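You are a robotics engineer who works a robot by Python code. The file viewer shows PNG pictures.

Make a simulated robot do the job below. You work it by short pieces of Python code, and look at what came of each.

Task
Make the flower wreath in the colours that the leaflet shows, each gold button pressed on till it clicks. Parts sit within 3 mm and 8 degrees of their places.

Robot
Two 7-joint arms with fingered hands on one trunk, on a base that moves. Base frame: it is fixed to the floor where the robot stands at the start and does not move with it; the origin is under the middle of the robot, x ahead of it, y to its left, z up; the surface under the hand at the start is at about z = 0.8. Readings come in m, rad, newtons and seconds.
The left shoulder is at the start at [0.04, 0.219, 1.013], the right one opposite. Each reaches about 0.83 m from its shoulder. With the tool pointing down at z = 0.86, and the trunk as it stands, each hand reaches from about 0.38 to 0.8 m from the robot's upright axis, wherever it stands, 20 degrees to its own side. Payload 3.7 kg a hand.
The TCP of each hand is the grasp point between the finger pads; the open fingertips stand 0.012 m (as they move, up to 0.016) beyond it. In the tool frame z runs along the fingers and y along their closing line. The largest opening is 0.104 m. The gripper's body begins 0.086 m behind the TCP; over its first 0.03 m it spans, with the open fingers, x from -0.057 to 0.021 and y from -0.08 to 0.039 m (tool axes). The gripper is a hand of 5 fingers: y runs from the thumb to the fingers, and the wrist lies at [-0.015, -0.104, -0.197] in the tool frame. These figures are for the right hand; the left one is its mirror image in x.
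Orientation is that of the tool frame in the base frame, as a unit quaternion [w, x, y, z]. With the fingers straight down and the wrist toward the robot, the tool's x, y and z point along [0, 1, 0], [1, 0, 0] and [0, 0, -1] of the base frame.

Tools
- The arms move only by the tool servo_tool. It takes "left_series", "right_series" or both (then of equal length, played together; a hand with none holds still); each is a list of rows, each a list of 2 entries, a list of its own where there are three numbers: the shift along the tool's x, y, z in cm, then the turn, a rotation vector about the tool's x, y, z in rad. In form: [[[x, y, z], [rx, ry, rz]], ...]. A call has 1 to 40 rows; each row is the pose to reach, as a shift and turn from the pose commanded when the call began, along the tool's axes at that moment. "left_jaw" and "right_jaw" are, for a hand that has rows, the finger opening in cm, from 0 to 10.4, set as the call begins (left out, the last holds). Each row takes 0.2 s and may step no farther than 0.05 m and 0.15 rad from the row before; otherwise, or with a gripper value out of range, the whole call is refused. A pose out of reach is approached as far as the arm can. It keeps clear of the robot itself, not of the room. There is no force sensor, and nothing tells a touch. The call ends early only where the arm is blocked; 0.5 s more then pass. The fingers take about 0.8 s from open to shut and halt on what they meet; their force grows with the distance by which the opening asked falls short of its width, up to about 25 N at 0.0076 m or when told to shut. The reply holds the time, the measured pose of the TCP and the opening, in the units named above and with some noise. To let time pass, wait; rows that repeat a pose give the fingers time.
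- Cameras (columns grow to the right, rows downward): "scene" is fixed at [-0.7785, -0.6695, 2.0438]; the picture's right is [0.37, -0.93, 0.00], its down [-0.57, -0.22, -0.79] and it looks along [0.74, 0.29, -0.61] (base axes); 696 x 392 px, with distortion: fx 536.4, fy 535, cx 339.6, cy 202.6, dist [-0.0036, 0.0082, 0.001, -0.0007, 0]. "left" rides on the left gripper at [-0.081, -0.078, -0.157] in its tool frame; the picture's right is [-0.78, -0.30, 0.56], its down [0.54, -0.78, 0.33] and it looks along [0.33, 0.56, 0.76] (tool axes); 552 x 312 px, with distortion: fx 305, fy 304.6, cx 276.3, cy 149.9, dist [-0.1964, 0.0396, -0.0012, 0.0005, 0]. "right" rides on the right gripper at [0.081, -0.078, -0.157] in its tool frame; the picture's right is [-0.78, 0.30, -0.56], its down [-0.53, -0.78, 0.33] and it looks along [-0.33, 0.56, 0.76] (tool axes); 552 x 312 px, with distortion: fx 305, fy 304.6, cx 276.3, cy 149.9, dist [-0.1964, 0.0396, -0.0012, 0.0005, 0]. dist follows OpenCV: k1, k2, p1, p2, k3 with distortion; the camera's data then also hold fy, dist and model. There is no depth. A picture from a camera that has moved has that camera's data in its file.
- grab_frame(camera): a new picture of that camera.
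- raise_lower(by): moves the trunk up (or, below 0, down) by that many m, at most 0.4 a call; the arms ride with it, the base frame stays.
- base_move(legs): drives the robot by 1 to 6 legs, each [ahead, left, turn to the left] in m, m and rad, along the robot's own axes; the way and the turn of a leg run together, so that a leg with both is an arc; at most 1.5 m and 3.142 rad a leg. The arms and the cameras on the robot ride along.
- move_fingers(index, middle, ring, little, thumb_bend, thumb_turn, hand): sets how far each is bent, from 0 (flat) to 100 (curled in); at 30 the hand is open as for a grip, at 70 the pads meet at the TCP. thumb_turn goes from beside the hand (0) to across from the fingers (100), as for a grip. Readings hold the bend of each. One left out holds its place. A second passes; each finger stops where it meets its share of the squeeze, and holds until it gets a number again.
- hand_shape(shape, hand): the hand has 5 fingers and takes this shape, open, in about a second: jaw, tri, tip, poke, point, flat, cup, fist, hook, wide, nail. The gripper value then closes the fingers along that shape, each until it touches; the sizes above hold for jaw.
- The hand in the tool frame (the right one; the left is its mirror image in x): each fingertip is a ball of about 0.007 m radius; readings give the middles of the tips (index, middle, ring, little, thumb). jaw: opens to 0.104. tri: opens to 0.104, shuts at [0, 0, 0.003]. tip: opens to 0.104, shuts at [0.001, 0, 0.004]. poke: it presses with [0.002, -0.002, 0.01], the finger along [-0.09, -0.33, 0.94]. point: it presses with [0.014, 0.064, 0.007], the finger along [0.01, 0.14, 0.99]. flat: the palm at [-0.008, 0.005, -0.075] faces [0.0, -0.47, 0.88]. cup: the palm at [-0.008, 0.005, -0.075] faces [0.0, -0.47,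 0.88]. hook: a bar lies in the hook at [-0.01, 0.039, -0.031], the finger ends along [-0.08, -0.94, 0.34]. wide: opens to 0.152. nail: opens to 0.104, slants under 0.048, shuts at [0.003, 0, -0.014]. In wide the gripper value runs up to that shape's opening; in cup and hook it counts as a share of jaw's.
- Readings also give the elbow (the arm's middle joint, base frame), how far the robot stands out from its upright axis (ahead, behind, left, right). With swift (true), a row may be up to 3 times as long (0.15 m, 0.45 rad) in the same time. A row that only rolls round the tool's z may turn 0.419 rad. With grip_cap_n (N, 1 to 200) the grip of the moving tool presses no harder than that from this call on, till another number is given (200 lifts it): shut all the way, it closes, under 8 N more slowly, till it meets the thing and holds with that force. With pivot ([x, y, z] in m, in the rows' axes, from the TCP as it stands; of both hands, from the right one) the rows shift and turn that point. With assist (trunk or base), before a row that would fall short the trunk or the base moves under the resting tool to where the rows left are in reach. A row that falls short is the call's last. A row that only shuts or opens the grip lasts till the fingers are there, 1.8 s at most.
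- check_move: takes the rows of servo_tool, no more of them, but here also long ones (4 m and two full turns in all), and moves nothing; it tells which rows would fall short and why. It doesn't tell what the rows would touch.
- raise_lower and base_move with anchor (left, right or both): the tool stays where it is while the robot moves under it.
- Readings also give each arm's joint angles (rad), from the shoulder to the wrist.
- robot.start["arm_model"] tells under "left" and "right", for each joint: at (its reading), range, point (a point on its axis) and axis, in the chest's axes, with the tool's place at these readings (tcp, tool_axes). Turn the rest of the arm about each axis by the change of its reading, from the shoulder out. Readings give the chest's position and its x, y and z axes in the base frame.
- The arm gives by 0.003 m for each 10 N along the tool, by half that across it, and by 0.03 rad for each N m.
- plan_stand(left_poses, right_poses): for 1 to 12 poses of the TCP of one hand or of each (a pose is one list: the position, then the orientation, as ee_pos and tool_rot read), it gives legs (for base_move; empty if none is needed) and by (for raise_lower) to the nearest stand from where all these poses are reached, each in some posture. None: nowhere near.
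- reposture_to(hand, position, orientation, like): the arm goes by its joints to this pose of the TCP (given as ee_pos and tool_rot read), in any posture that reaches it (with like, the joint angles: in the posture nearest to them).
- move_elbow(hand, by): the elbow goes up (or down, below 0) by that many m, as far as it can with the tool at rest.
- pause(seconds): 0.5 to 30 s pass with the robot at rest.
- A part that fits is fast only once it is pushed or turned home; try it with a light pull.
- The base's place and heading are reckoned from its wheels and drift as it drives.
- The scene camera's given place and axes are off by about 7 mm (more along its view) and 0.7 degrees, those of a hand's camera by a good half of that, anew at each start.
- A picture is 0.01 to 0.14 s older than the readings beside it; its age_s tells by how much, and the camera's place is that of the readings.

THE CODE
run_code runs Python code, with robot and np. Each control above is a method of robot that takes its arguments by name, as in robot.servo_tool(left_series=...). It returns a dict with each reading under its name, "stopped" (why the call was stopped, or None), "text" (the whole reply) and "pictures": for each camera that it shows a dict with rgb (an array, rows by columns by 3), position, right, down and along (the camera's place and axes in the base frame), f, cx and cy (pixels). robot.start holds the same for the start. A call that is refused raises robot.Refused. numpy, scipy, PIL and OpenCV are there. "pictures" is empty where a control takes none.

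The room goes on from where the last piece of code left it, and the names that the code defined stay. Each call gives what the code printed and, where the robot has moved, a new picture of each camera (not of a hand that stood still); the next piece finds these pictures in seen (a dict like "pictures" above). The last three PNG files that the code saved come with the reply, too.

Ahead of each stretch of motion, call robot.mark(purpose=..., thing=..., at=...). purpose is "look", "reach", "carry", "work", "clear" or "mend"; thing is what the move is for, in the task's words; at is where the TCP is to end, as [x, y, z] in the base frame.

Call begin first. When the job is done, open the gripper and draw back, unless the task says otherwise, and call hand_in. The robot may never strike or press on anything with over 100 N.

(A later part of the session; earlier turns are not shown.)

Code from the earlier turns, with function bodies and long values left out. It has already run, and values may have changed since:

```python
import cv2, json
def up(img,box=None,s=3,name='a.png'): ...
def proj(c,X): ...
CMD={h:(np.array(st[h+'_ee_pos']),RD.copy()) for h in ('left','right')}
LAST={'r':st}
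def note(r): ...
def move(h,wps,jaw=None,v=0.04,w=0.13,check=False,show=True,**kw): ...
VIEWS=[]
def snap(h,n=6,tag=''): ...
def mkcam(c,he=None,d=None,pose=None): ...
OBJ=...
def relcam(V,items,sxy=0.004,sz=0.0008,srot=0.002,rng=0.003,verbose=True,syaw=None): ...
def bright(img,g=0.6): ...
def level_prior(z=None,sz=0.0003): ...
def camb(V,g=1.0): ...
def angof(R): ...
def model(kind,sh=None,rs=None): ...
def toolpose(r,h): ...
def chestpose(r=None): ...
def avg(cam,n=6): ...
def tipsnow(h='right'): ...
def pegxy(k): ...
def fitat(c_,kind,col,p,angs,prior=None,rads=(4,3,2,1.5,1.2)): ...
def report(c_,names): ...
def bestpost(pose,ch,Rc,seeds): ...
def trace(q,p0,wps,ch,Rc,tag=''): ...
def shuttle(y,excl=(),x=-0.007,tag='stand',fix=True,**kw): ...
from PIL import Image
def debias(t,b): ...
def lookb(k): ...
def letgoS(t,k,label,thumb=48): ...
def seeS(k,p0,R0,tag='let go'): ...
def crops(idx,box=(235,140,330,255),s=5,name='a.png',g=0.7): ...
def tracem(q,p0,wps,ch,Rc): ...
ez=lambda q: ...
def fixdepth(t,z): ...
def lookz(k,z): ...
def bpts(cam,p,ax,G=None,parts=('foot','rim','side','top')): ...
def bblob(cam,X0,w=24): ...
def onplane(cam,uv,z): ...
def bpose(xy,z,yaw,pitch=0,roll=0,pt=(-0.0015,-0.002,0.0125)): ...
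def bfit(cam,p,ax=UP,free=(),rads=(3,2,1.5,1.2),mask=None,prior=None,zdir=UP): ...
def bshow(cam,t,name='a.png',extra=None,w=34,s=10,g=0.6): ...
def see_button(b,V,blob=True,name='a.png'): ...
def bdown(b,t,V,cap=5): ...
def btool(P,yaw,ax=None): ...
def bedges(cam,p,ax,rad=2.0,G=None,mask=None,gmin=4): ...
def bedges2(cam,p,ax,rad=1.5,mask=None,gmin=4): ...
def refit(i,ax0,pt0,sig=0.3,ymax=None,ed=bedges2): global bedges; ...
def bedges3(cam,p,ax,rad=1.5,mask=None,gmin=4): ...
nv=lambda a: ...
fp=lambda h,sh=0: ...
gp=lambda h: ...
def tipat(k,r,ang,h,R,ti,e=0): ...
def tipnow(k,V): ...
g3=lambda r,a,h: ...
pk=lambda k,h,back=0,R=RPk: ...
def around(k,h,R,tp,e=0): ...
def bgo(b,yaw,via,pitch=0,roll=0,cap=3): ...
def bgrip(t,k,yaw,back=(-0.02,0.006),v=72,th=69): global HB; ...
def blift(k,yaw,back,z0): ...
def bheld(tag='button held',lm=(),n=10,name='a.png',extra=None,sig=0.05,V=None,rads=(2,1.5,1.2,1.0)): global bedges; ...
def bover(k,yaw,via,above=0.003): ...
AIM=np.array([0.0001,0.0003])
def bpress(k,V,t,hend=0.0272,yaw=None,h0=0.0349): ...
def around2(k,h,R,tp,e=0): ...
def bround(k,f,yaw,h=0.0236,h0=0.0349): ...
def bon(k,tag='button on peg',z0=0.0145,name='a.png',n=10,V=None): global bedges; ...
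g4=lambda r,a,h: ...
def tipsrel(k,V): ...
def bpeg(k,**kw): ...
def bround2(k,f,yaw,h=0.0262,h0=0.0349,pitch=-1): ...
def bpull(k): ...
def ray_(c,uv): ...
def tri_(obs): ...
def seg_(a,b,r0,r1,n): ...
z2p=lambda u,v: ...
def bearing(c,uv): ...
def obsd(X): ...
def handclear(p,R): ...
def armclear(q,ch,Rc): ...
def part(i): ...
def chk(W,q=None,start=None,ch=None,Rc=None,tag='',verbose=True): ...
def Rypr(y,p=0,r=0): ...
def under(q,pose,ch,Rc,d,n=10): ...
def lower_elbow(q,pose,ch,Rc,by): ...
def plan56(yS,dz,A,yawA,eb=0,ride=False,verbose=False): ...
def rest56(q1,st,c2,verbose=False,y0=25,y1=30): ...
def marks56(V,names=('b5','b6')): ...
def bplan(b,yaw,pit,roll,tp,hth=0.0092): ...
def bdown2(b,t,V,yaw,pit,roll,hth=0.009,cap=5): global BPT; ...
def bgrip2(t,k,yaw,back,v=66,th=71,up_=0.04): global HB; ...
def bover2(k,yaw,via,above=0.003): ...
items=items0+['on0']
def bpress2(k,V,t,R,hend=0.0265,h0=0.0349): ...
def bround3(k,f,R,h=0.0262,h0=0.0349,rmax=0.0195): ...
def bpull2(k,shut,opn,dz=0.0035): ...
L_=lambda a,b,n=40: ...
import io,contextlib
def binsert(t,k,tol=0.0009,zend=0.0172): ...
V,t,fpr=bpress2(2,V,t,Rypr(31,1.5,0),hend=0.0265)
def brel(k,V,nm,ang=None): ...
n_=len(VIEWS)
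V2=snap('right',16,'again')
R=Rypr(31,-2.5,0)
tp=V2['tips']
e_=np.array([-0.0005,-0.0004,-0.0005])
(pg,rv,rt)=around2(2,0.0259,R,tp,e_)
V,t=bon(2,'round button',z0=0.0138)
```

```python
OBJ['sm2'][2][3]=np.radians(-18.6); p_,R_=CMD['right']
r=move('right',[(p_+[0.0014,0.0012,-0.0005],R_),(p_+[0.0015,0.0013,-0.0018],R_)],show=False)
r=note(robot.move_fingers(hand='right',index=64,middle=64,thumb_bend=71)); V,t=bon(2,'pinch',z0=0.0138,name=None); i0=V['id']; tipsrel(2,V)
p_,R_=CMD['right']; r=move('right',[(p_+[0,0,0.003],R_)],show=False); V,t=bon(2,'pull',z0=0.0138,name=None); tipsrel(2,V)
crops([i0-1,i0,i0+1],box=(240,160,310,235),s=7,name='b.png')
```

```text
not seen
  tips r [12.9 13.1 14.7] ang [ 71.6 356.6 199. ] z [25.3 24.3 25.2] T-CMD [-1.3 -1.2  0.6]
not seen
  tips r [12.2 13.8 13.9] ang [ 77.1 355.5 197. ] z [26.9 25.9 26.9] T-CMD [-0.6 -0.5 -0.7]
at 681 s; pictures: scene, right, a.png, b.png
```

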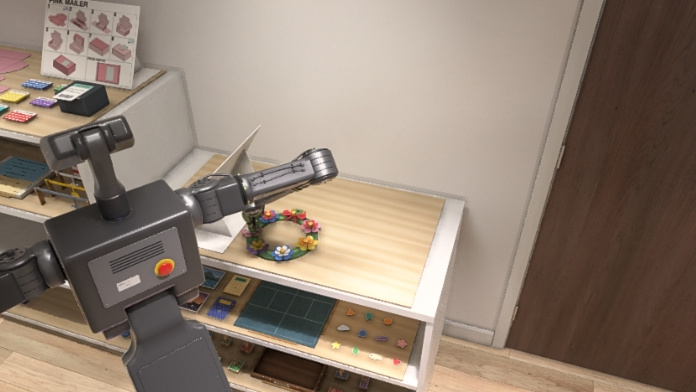

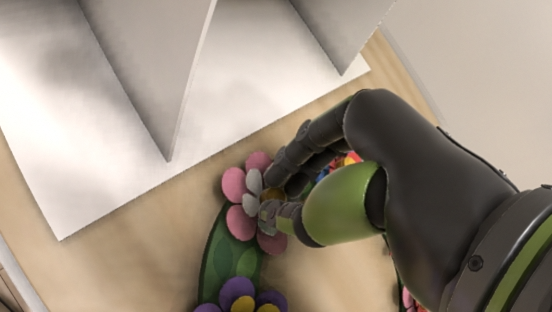

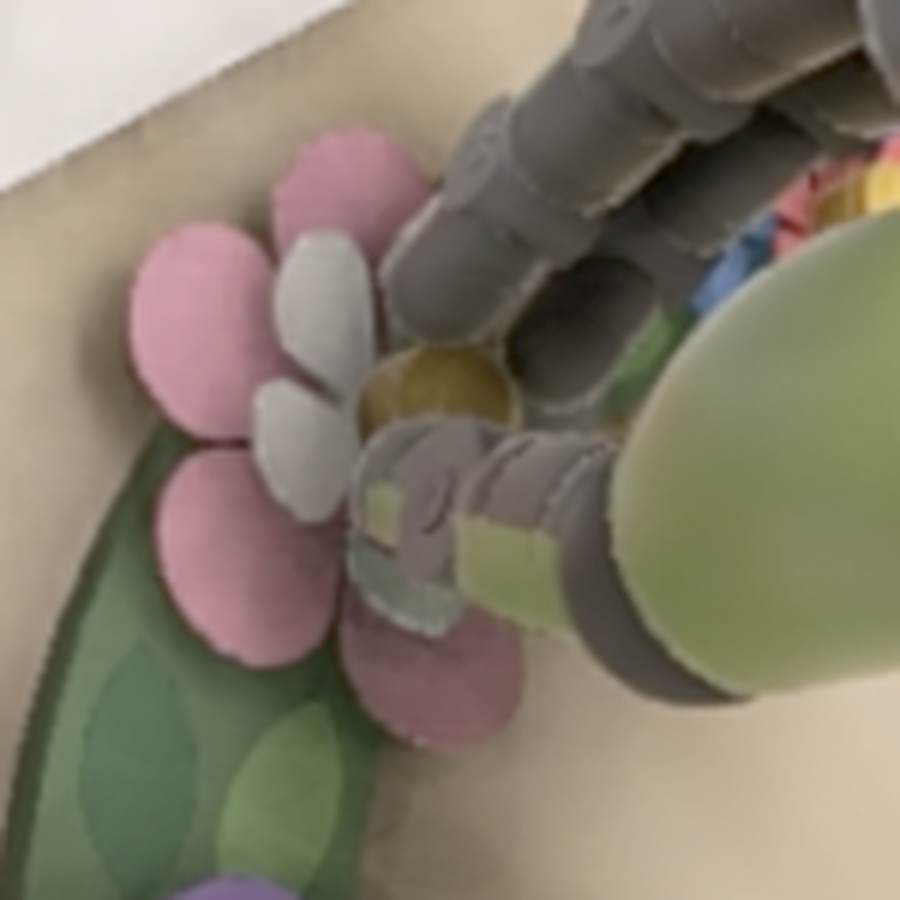

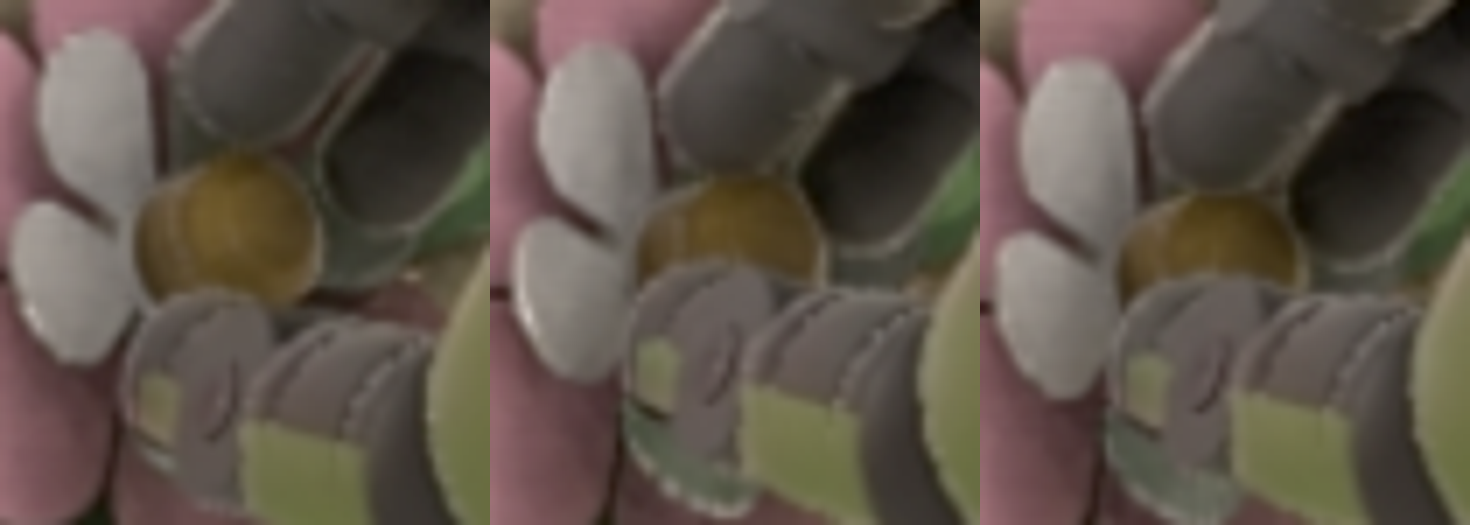

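```python
p_,R_=CMD['right']; RT2=Rypr(26,-6,0)
Xm=model('L')[0] if 'L' in [OBJ[n][0] for n in OBJ] else None
print({n:OBJ[n][0] for n in('on2','sm2')})
for n in ('on2','sm2'):
    X=model(OBJ[n][0])[0]; rr=np.hypot(X[:,0],X[:,1]); print(n,[(r0,round(float((X[abs(rr-r0/1000)<0.002,2].max()+OBJ[n][2][2]-pegxy(2)[2])*1000),1)) for r0 in(16,22,26,28,32,36,40) if (abs(rr-r0/1000)<0.002).any()])
robot.mark(purpose='mend',thing='small white flower',at=(p_+[0,0,-0.005]).tolist())
r=move('right',[(p_+[0,0,0.004],R_),(p_+[0,0,0.010],Rypr(28,-4,0))],show=False)
r=note(robot.move_fingers(hand='right',index=42,middle=42,thumb_bend=57)); print(r['right_bend'])
V,t=bon(2,'after pull',z0=0.0138); print(brel(2,V,'sm2')); report(camb(V),['on2','sm2']); print(V['tips'].round(4).tolist(),(V['d']*1000).round(1))
```

```text
{'on2': 'L', 'sm2': 'S'}
on2 [(16, 7.9), (28, 10.6), (32, 11.4), (36, 13.2)]
sm2 [(16, 14.3), (22, 18.8), (26, 20.0)]
[57.0, 59.0, 100.0, 100.0, 63.0, 100.0]
  button on 2 [ 0.13  0.31 13.5 ] rms 0.29 27 tips r [18.7 17.8 23.8] z [37.8 38.8 36.8] tool-CMD [-0.8 -0.6 -0.5]
(np.float64(13.37), 27, [0.13, 0.11, 12.35], np.float64(-17.7))
  on2 [-0.2  0.5  6.3] ang 2.6 was 2.8 rms 0.25 29
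  sm2 [ 0.2  0.4 12.4] ang -17.7 was -18.6 rms 0.3 59
[[0.0046, 0.0228, 0.005], [-0.0115, 0.021, 0.0039], [0.0004, -0.0181, 0.0032]] [-1.7 -0.8  0.3 -0.6 -0.3  1.9]
at 683 s; pictures: scene, right, a.png
```

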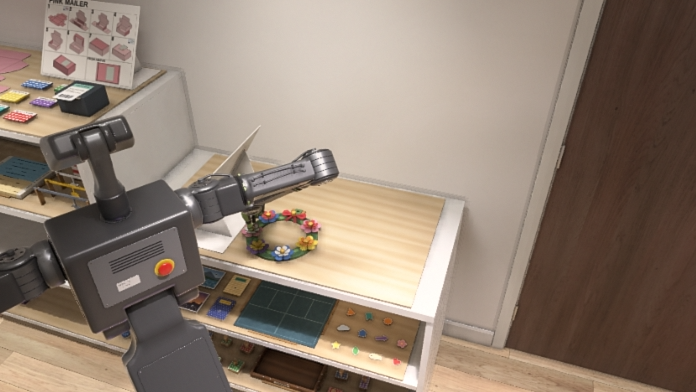

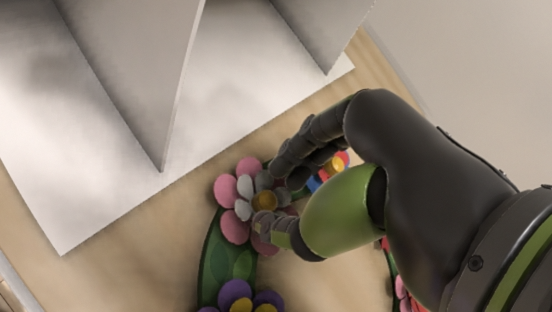

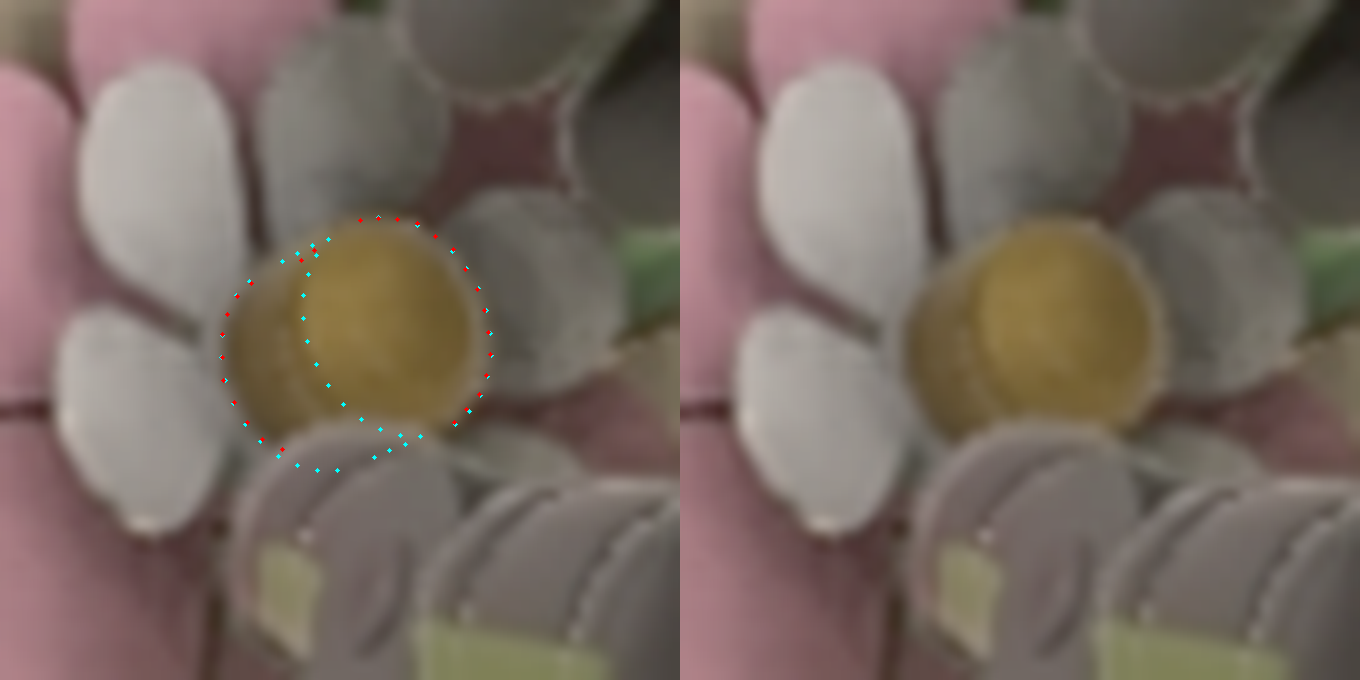

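```python
OBJ['sm2'][2][3]=np.radians(-17.7); e_=np.array([-0.0007,-0.0006,-0.0003]); tth=np.array([0.0,-0.0262,0.0032]); P=pegxy(2)
g2=lambda r,a,h:tipat(2,r,a,h,RT2,tth,e_)
W=[g2(0.030,196,0.036),g2(0.033,192.5,0.031)]; q,w=chk(W+[g2(0.0283,210,0.021)]); assert w['e']<0.001 and w['L']>0.02
r=move('right',W,grip_cap_n=200,show=False); tp=tipsnow()[[0,1,4]]; print(r['right_bend'],tp.round(4).tolist())
assert tp[:2,1].min()>0.039 and tp[2,1]<-0.024
tth=tp[2]; V=snap('right',8,'true2'); relcam(V,items,verbose=False); tipsrel(2,V); e_=(e_+camb(V)['tool'][0]-CMD['right'][0])/2
W=[g2(0.0325,192.5,0.0225),g2(0.0295,194,0.0212),g2(0.0285,200,0.0212),g2(0.0285,207,0.0212)]
for w_ in W:
    d=tp@w_[1].T+w_[0]+e_-P; print('   r',(np.hypot(*d[:,:2].T)*1000).round(1),'z',(d[:,2]*1000).round(1))
r=move('right',W,show=False)
V=snap('right',8,'true2b'); relcam(V,[n for n in items if n!='sm2']); OBJ['sm2'][2][3]=np.radians(-2); report(camb(V),['on2','sm2']); tipsrel(2,V); up(bright(V['rgb'],0.7),(190,130,340,280),6,'a.png')
```

```text
0 [0.445 0.145 0.86 ] e0.0000 L55(cam) W429 A102 body59 jm0.19 dq0.07 [ 1.28  1.78 -2.09  2.33  0.07 -0.96  1.83] [ 0.36 -0.16  1.22]
    1 [0.442 0.146 0.855] e0.0000 L56(cam) W433 A101 body59 jm0.19 dq0.03 [ 1.27  1.76 -2.11  2.33  0.05 -0.97  1.86] [ 0.37 -0.15  1.22]
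    2 [0.45  0.139 0.845] e0.0000 L67(cam) W425 A111 body59 jm0.23 dq0.04 [ 1.26  1.76 -2.13  2.28  0.01 -0.93  1.89] [ 0.37 -0.15  1.22]
[42.0, 42.0, 100.0, 100.0, 52.0, 100.0] [[0.0055, 0.0426, 0.0044], [-0.0114, 0.0431, 0.0045], [0.0002, -0.026, 0.0033]]
  tips r [38.9 37.1 33. ] ang [ 47.   21.2 191.7] z [37.5 37.5 31.3] T-CMD [-1.  -0.3  0.1]
   r [39.  37.6 32.5] z [28.5 28.5 22.5]
   r [41.2 40.5 29.5] z [27.2 27.2 21.2]
   r [40.9 41.5 28.5] z [27.2 27.2 21.2]
   r [40.2 42.2 28.5] z [27.2 27.2 21.2]
  landmarks [('ring', 21), ('on1', 20), ('on2', 32), ('on3', 19), ('sm1', 23)] rms 0.32 d [-1.5 -0.7  0.4 -0.8 -0.7  3. ]
  on2 [-0.2  0.6  6.3] ang 2.9 was 2.8 rms 0.35 32
  sm2 [ 1.1  0.6 12.5] ang -5.4 was -2.0 rms 0.33 69
  tips r [39.6 41.7 29.5] ang [ 33.2   9.3 209.1] z [27.5 27.5 21.4] T-CMD [-1.3 -0.8  0.1]
at 686 s; pictures: scene, right, a.png
```

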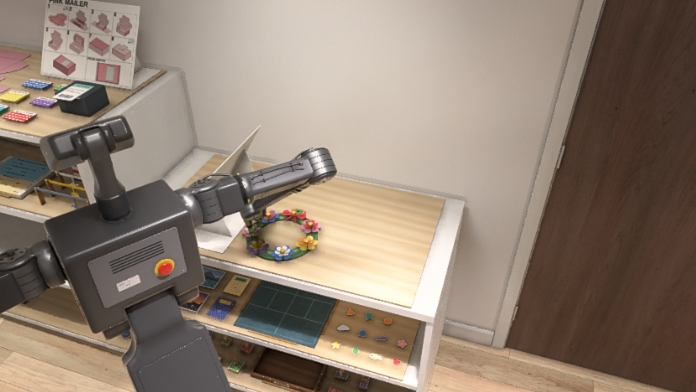

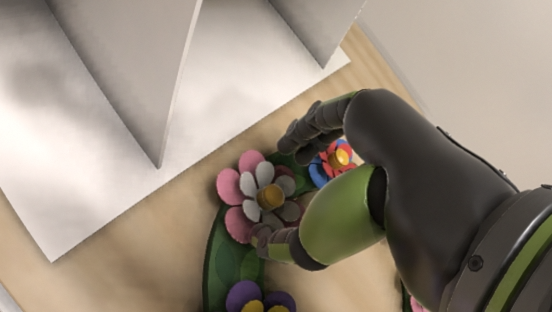

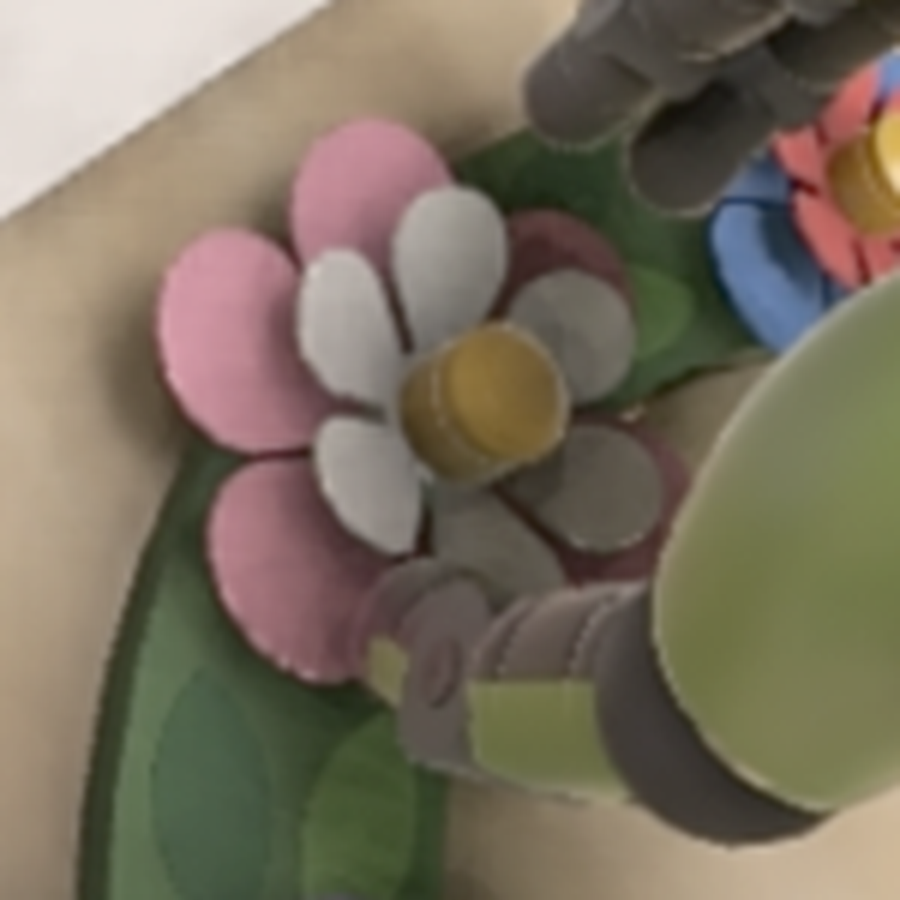

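```python
r=move('right',[g2(0.0285,211,0.0212),g2(0.0285,214.2,0.0212)],show=False)
V=snap('right',8,'true2c'); relcam(V,[n for n in items if n!='sm2']); OBJ['sm2'][2][3]=np.radians(2); report(camb(V),['on2','sm2']); tipsrel(2,V); up(bright(V['rgb'],0.7),(190,130,340,280),6,'a.png')
```

```text
landmarks [('ring', 20), ('on1', 20), ('on2', 37), ('on3', 18), ('sm3', 15), ('sm1', 22)] rms 0.33 d [-0.8 -0.7  0.8 -0.9 -0.7  3.1]
  on2 [-0.2  0.5  6.3] ang 3.0 was 2.8 rms 0.33 36
  sm2 [ 1.1  0.4 12.4] ang 2.5 was 2.0 rms 0.29 69
  tips r [40.3 42.8 28.9] ang [ 28.1   5.4 216.2] z [27.  27.  20.9] T-CMD [-0.7 -0.4 -0.4]
at 686 s; pictures: scene, a.png
```

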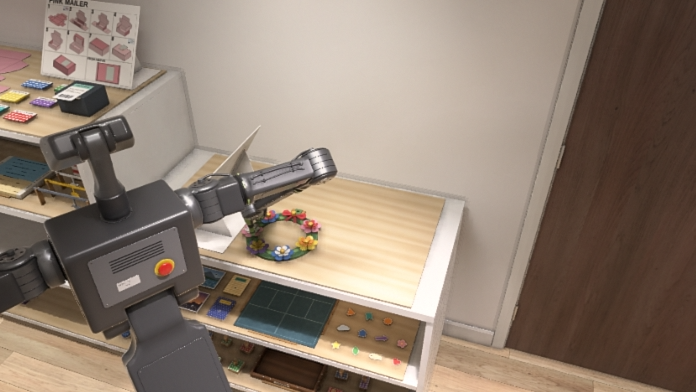

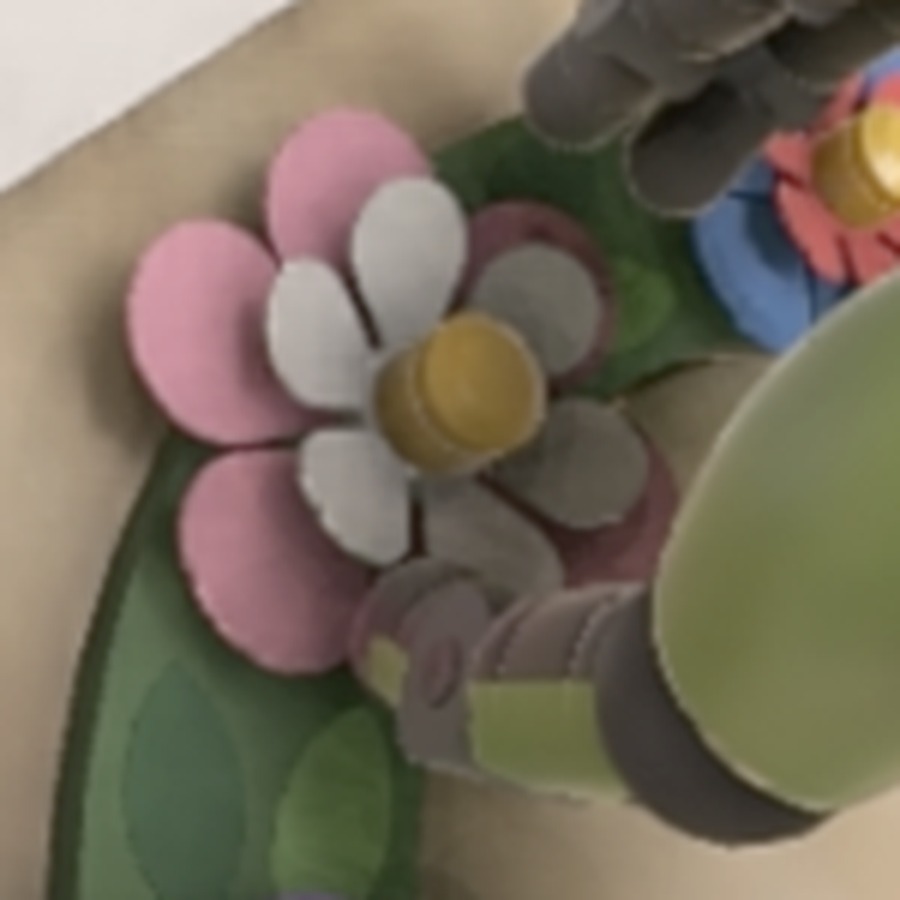

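```python
OBJ['sm2'][2][3]=np.radians(2.5); ch,Rc=chestpose(); q0=np.array(LAST['r']['right_joint angles'])
poly=np.array([(243,235),(262,170),(268,130),(310,92),(385,82),(420,105),(552,180),(560,320),(395,320),(390,250),(315,278),(255,262)],np.float32)
ang=np.radians(np.arange(0,360,30)); RP=np.vstack([pegxy(k)+np.c_[0.04*np.cos(ang),0.04*np.sin(ang),0*ang+0.014] for k in range(7)])
res=[]
for x in (0.44,0.47,0.50,0.53):
    for y in (-0.10,-0.07,-0.04):
        for z in (0.94,0.97,1.0,1.03):
            for yaw in (-15,0,15):
                for pit in (0,12):
                    R=Rypr(yaw,pit,0); c=mkcam(V,pose=(np.array([x,y,z]),R)); u=proj(c,RP)
                    m=min((u[:,0]).min(),(552-u[:,0]).min(),u[:,1].min(),(312-u[:,1]).min(),min(-cv2.pointPolygonTest(poly,(float(a),float(b)),True) for a,b in u))
                    if m>0: res.append((z,-m,x,y,yaw,pit))
res.sort(); print(len(res)); n=0
for z,m,x,y,yaw,pit in res[:40]:
    F=(np.array([x,y,z]),Rypr(yaw,pit,0)); q,e,j,cl,dq=tracem(q0,CMD['right'],[(CMD['right'][0]+[0,0,0.03],RT2),F],ch,Rc)
    if e<0.001: print(x,y,z,yaw,pit,'margin',round(-m),'jm',round(j,2),q.round(2)); n+=1
    if n>12: break
```

```text
17
0.44 -0.07 1.0 0 12 margin 6 jm 0.0 [ 1.05  2.57 -1.53  2.28  1.37 -0.81  0.93]
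0.47 -0.07 1.0 15 12 margin 6 jm 0.05 [ 0.62  2.52 -1.49  2.14  1.83 -0.36  0.4 ]
0.47 -0.07 1.03 15 12 margin 14 jm 0.0 [ 0.8   2.57 -1.42  2.13  1.82 -0.59  0.37]
0.44 -0.07 1.03 0 12 margin 14 jm 0.0 [ 1.42  2.57 -1.44  2.28  1.39 -1.21  0.8 ]
0.5 -0.04 1.03 15 12 margin 8 jm 0.14 [ 0.87  2.43 -1.33  2.07  1.7  -0.73  0.52]
0.47 -0.04 1.03 0 12 margin 8 jm 0.1 [ 1.    2.47 -1.34  2.22  1.47 -0.91  0.95]
0.44 -0.04 1.03 -15 12 margin 6 jm 0.05 [ 1.14  2.49 -1.35  2.35  1.35 -1.15  1.3 ]
0.44 -0.07 1.03 15 12 margin 5 jm 0.0 [ 1.58  2.57 -1.46  2.23  1.46 -1.27  0.44]
0.44 -0.04 1.03 0 12 margin 4 jm 0.01 [ 0.99  2.55 -1.36  2.32  1.45 -0.88  0.99]
0.47 -0.04 1.03 -15 12 margin 4 jm 0.1 [ 1.14  2.41 -1.34  2.25  1.35 -1.16  1.26]
0.47 -0.04 1.03 15 0 margin 3 jm 0.0 [ 1.52  2.57 -1.52  2.31  1.27 -1.01  0.6 ]
0.5 -0.04 1.03 0 12 margin 1 jm 0.14 [ 1.02  2.39 -1.33  2.11  1.48 -0.95  0.91]
at 686 s; pictures: none, as the robot has not moved
```

```python
print(LAST['r']['right_shape'])
F=(np.array([0.485,-0.05,1.025]),Rypr(8,12,0)); M1=(g2(0.033,212,0.036)[0]+[0.008,-0.02,0.04],Rypr(24,-3,0))
robot.mark(purpose='clear',thing='flower wreath',at=F[0].tolist())
q,w=chk([g2(0.032,212,0.0225),g2(0.033,212,0.036),M1,F]); assert w['e']<0.001 and w['L']>0.02
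r=move('right',[g2(0.032,212,0.0225),g2(0.033,212,0.036),M1],show=False)
Vm=snap('right',10,'risen'); Vm['tips']=tipsnow()[[0,1,4]]; relcam(Vm,items); _,t=bon(2,V=Vm,z0=0.0135,name=None); _,t=bon(3,V=Vm,z0=0.0135,name=None); report(camb(Vm),['on2','sm2','on3','sm3'])
r=move('right',[F],jaw=10.4); print(r['right_bend'],r['right_gripper_width'])
V=snap('right',16,'final'); V['tips']=tipsnow()[[0,1,4]]; relcam(V,items)
report(camb(V),['on0']+['on%d'%k for k in range(1,7)]+['sm%d'%k for k in range(1,7)])
up(bright(V['rgb'],0.85),(0,0,330,312),4,'a.png')
```

```text
fingers
    0 [0.447 0.136 0.846] e0.0000 L69(cam) W428 A113 body59 jm0.22 dq0.01 [ 1.25  1.77 -2.12  2.29  0.   -0.93  1.89] [ 0.36 -0.16  1.22]
    1 [0.446 0.135 0.86 ] e0.0000 L63(cam) W429 A111 body59 jm0.19 dq0.06 [ 1.26  1.81 -2.08  2.33  0.05 -0.93  1.83] [ 0.36 -0.17  1.22]
    2 [0.454 0.115 0.9  ] e0.0000 L56(cam) W418 A114 body59 jm0.14 dq0.10 [ 1.24  1.96 -1.89  2.38  0.35 -0.89  1.59] [ 0.32 -0.19  1.24]
    3 [ 0.485 -0.05   1.025] e0.0000 L66(cam) W378 A128 body59 jm0.10 dq0.12 [ 0.94  2.46 -1.37  2.13  1.58 -0.79  0.7 ] [ 0.2  -0.22  1.36]
  landmarks [('ring', 44), ('on1', 55), ('on2', 73), ('on3', 30), ('on6', 44), ('sm3', 44), ('sm6', 61), ('sm1', 72), ('sm2', 96), ('on0', 14)] rms 0.32 d [-1.1 -0.6 -0.7 -1.  -2.7  8. ]
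  button on 2 [ 0.19  0.37 13.09] rms 0.33 40 tips r [39.1 49.8 42.9] z [79.  79.1 76. ] tool-CMD [-1.1 -0.3 -0.9]
  button on 3 [ 0.17  0.29 12.96] rms 0.38 32 tips r [121.1 121.7  52.7] z [79.  79.1 76. ] tool-CMD [-1.1 -0.3 -0.9]
  on2 [-0.2  0.4  6.6] ang 3.6 was 2.8 rms 0.31 73
  sm2 [ 0.7  0.4 12.4] ang 2.8 was 2.5 rms 0.2 96
t 690.4 stopped None base [-0.0852, 0.1357, 1.021] chest [-0.0859, 0.1333, 1.2165]
  right [ 0.4850078  -0.05047477  1.0261    ] err mm [ 0.  -0.5  1.1] rot err [ 0.001 -0.002 -0.   ] w 0.0 elbow [0.2057, -0.222, 1.3472] q [0.979, 2.463, -1.384, 2.14, 1.557, -0.805, 0.707]
[71.0, 93.0, 95.0, 96.0, 100.0, 100.0] 0.0
  landmarks [('ring', 110), ('on1', 65), ('on2', 66), ('on3', 66), ('on4', 66), ('on5', 66), ('on6', 66), ('sm3', 59), ('sm4', 65), ('sm6', 65), ('sm1', 66), ('sm2', 66), ('sm5', 65), ('on0', 65)] rms 0.28 d [-0.3 -0.2  0.4 -0.1 -1.   7.3]
  on0 [ 1.  -0.2 12. ] ang 3.6 was 3.4 rms 0.36 89
  on1 [ 0.1 -0.3  6.3] ang 0.0 was 0.3 rms 0.2 65
  on2 [0.1 0.4 6.3] ang 3.5 was 2.8 rms 0.3 74
  on3 [0.1 0.2 6.3] ang 2.0 was 1.6 rms 0.26 66
  on4 [-0.   0.4  6.3] ang -0.8 was -0.9 rms 0.28 68
  on5 [0.1 0.2 6.3] ang 1.9 was 2.0 rms 0.25 67
  on6 [0.2 0.2 6.3] ang -0.8 was -0.7 rms 0.24 75
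  sm1 [ 0.2 -0.3 12.4] ang -0.0 was 0.3 rms 0.17 97
  sm2 [ 0.8  0.4 12.4] ang 2.6 was 2.5 rms 0.14 100
  sm3 [-0.1  0.4 12.4] ang 4.1 was 4.1 rms 0.25 105
  sm4 [ 0.4  0.2 12.4] ang 4.5 was 4.5 rms 0.15 101
  sm5 [ 0.  -0.  12.3] ang 3.6 was 4.5 rms 0.37 99
  sm6 [-0.1  0.3 12.4] ang 2.4 was 2.0 rms 0.36 96
at 690 s; pictures: scene, right, a.png
```

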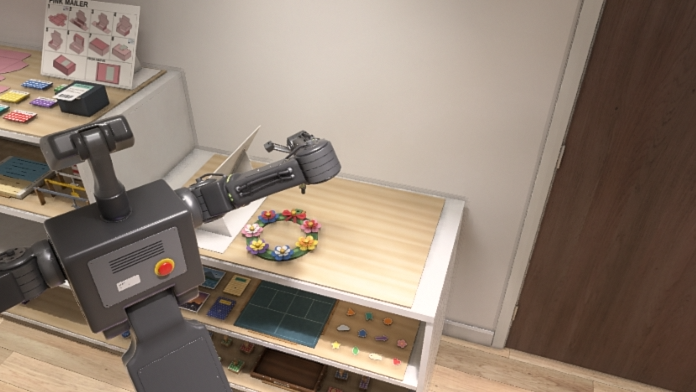

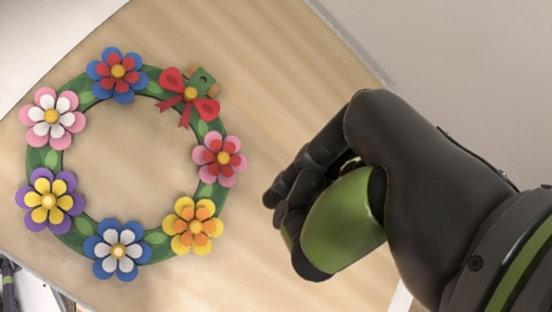

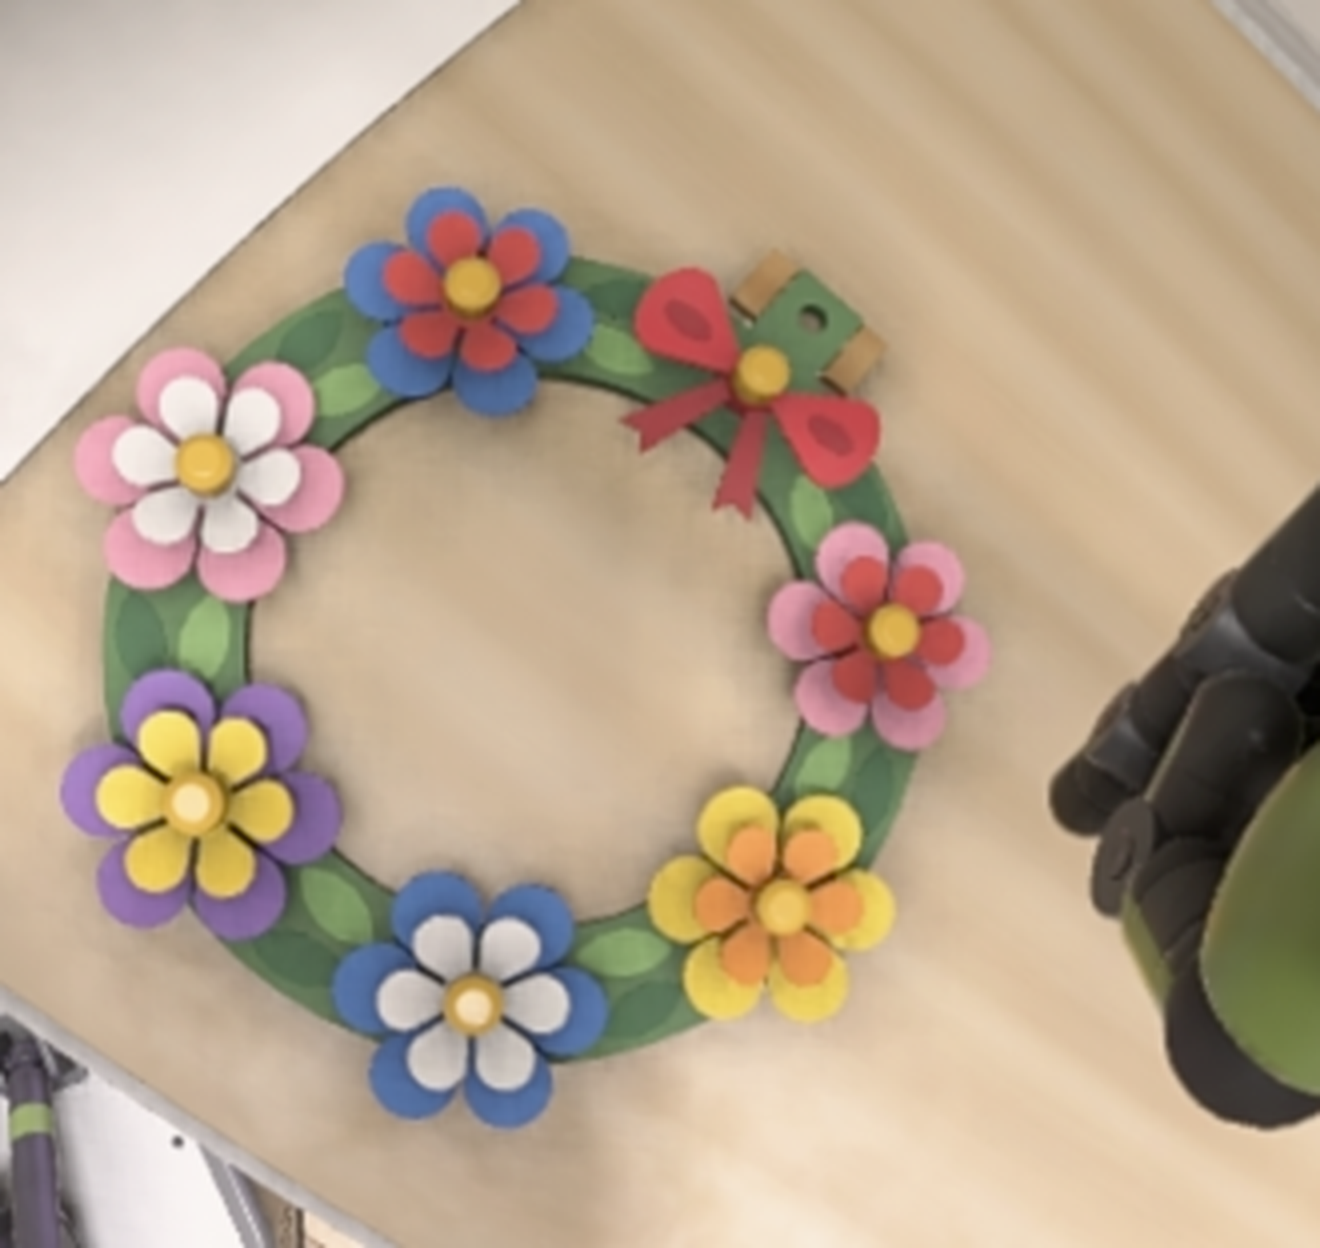

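```python
Vf=V
robot.mark(purpose='clear',thing='flower wreath',at=F[0].tolist())
r=note(robot.hand_shape(shape='jaw',hand='right')); print(r['right_shape'],r['right_bend'],r['right_gripper_width'],r['left_shape'],r['left_gripper_width'])
def warp(c,o,ux,uy,w,h,g=0.8):
    xs,ys=np.meshgrid(np.linspace(0,1,w),np.linspace(0,1,h)); X=np.array(o)+xs.reshape(-1,1)*np.array(ux)+ys.reshape(-1,1)*np.array(uy); u=proj(c,X).astype(np.float32)
    return cv2.remap(np.uint8(np.clip(bright(c['rgb'],g),0,255)),u[:,0].reshape(h,w),u[:,1].reshape(h,w),cv2.INTER_CUBIC)
TL=np.array([0.317,0.231,1.0724]); TRr=np.array([0.748,0.2417,1.0724]); BR=np.array([0.743,0.391,0.813])
a=warp(camb(VIEWS[0]),TRr,TL-TRr,BR-TRr,1290,900)
ws=[warp(camb(VIEWS[i]),TRr+(BR-TRr)*0.48,(TL-TRr)*0.42,(BR-TRr)*0.52,543,468) for i in (277,304)]
m=warp(camb(Vf),[0.478+0.16,0.0403+0.1855,0.833],[0,-0.371,0],[-0.32,0,0],543,468,0.9)
Image.fromarray(a).save('a.png'); Image.fromarray(np.hstack(ws+[m])).save('b.png')
```

```text
jaw [33.0, 32.0, 35.0, 41.0, 35.0, 98.0] 0.0946 jaw 0.1037
at 691 s; pictures: scene, right, a.png, b.png
```

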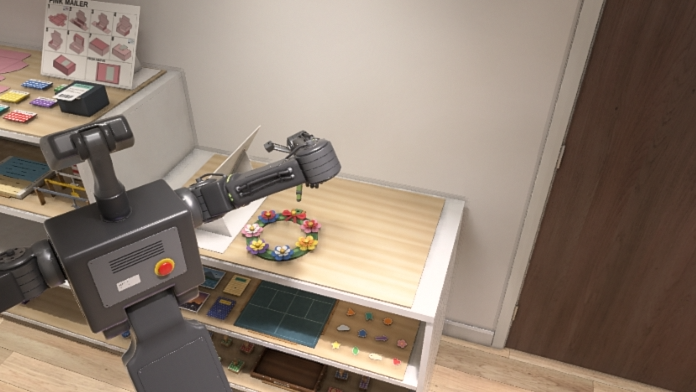

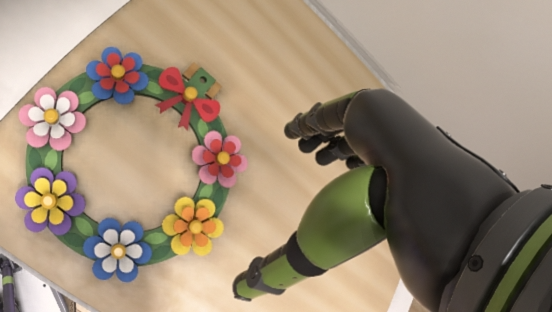

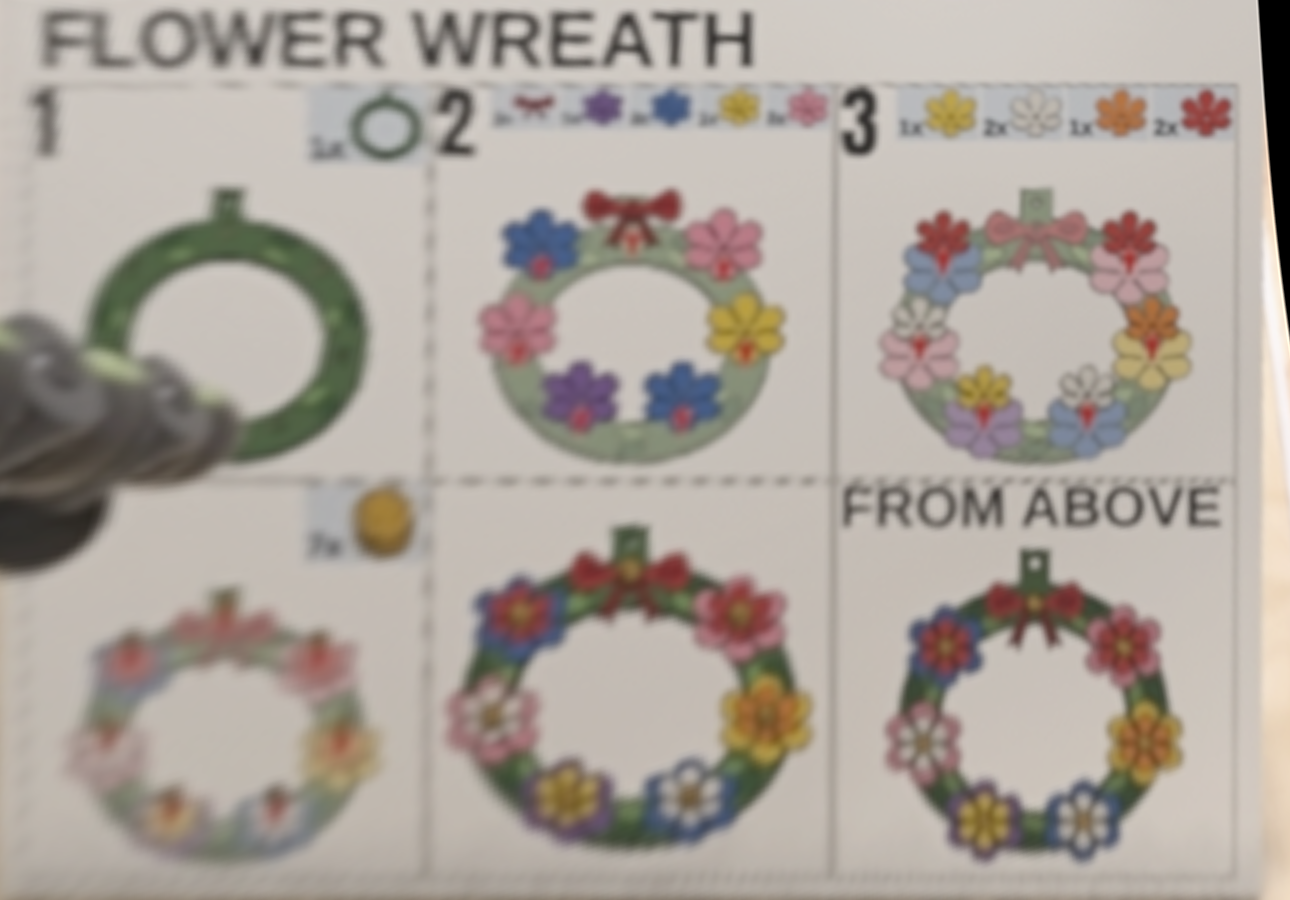

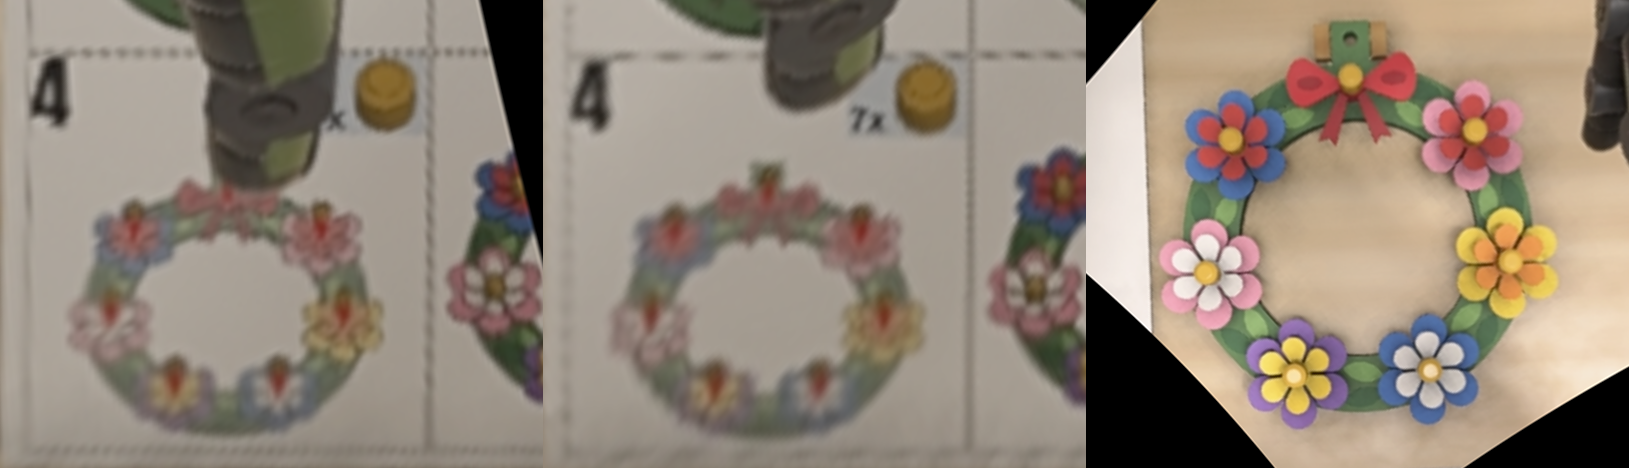

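```python
V=snap('right',16,'final2'); V['tips']=tipsnow()[[0,1,4]]; relcam(V,items,verbose=False)
for k in (0,1,2,5,6): _,t=bon(k,V=V,z0=0.0138,name=None)
report(camb(V),['on0']+['on%d'%k for k in range(1,7)]+['sm%d'%k for k in range(1,7)])
S1=avg('scene',6); S00=robot.start['pictures']['scene']['rgb']
Image.fromarray(np.vstack([S00,np.uint8(np.clip(S1['rgb'],0,255))])).resize((1392,1568),Image.LANCZOS).save('a.png')
r=LAST['r']; print(r['right_gripper_width'],r['left_gripper_width'],toolpose(r,'right')[0].round(3))
```

```text
button on 0 [ 0.13  0.08 12.94] rms 0.25 45 tips r [ 96.1 110.2 193.3] z [191.2 190.2 218. ] tool-CMD [-0.1 -0.3  1. ]
  button on 1 [ 0.93  0.17 11.86] rms 0.26 43 tips r [163.2 180.1 220.6] z [191.2 190.2 218. ] tool-CMD [-0.1 -0.3  1. ]
  button on 2 [ 0.21  0.32 13.08] rms 0.26 34 tips r [197.4 213.8 204. ] z [191.2 190.2 218. ] tool-CMD [-0.1 -0.3  1. ]
  button on 5 [ 0.26  0.32 12.36] rms 0.28 43 tips r [78.7 77.2 38.3] z [191.2 190.2 218. ] tool-CMD [-0.1 -0.3  1. ]
  button on 6 [ 0.14  0.32 13.49] rms 0.27 44 tips r [ 13.1  19.4 127.8] z [191.2 190.2 218. ] tool-CMD [-0.1 -0.3  1. ]
  on0 [ 1.  -0.2 12. ] ang 3.5 was 3.4 rms 0.37 89
  on1 [ 0.2 -0.3  6.3] ang -0.1 was 0.3 rms 0.17 65
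  on2 [0.1 0.4 6.3] ang 3.5 was 2.8 rms 0.29 74
  on3 [-0.   0.1  6.3] ang 1.9 was 1.6 rms 0.25 66
  on4 [0.1 0.4 6.3] ang -0.8 was -0.9 rms 0.25 68
  on5 [0.1 0.2 6.3] ang 1.9 was 2.0 rms 0.25 67
  on6 [0.2 0.2 6.3] ang -0.8 was -0.7 rms 0.26 74
  sm1 [ 0.2 -0.3 12.4] ang -0.1 was 0.3 rms 0.16 97
  sm2 [ 0.8  0.4 12.4] ang 2.6 was 2.5 rms 0.17 101
  sm3 [-0.1  0.4 12.4] ang 4.1 was 4.1 rms 0.24 99
  sm4 [ 0.4  0.2 12.4] ang 4.5 was 4.5 rms 0.15 101
  sm5 [-0.  -0.  12.3] ang 4.0 was 4.5 rms 0.4 99
  sm6 [-0.   0.4 12.4] ang 2.7 was 2.0 rms 0.31 95
0.0946 0.1037 [ 0.485 -0.05   1.026]
at 698 s; pictures: scene, a.png
```

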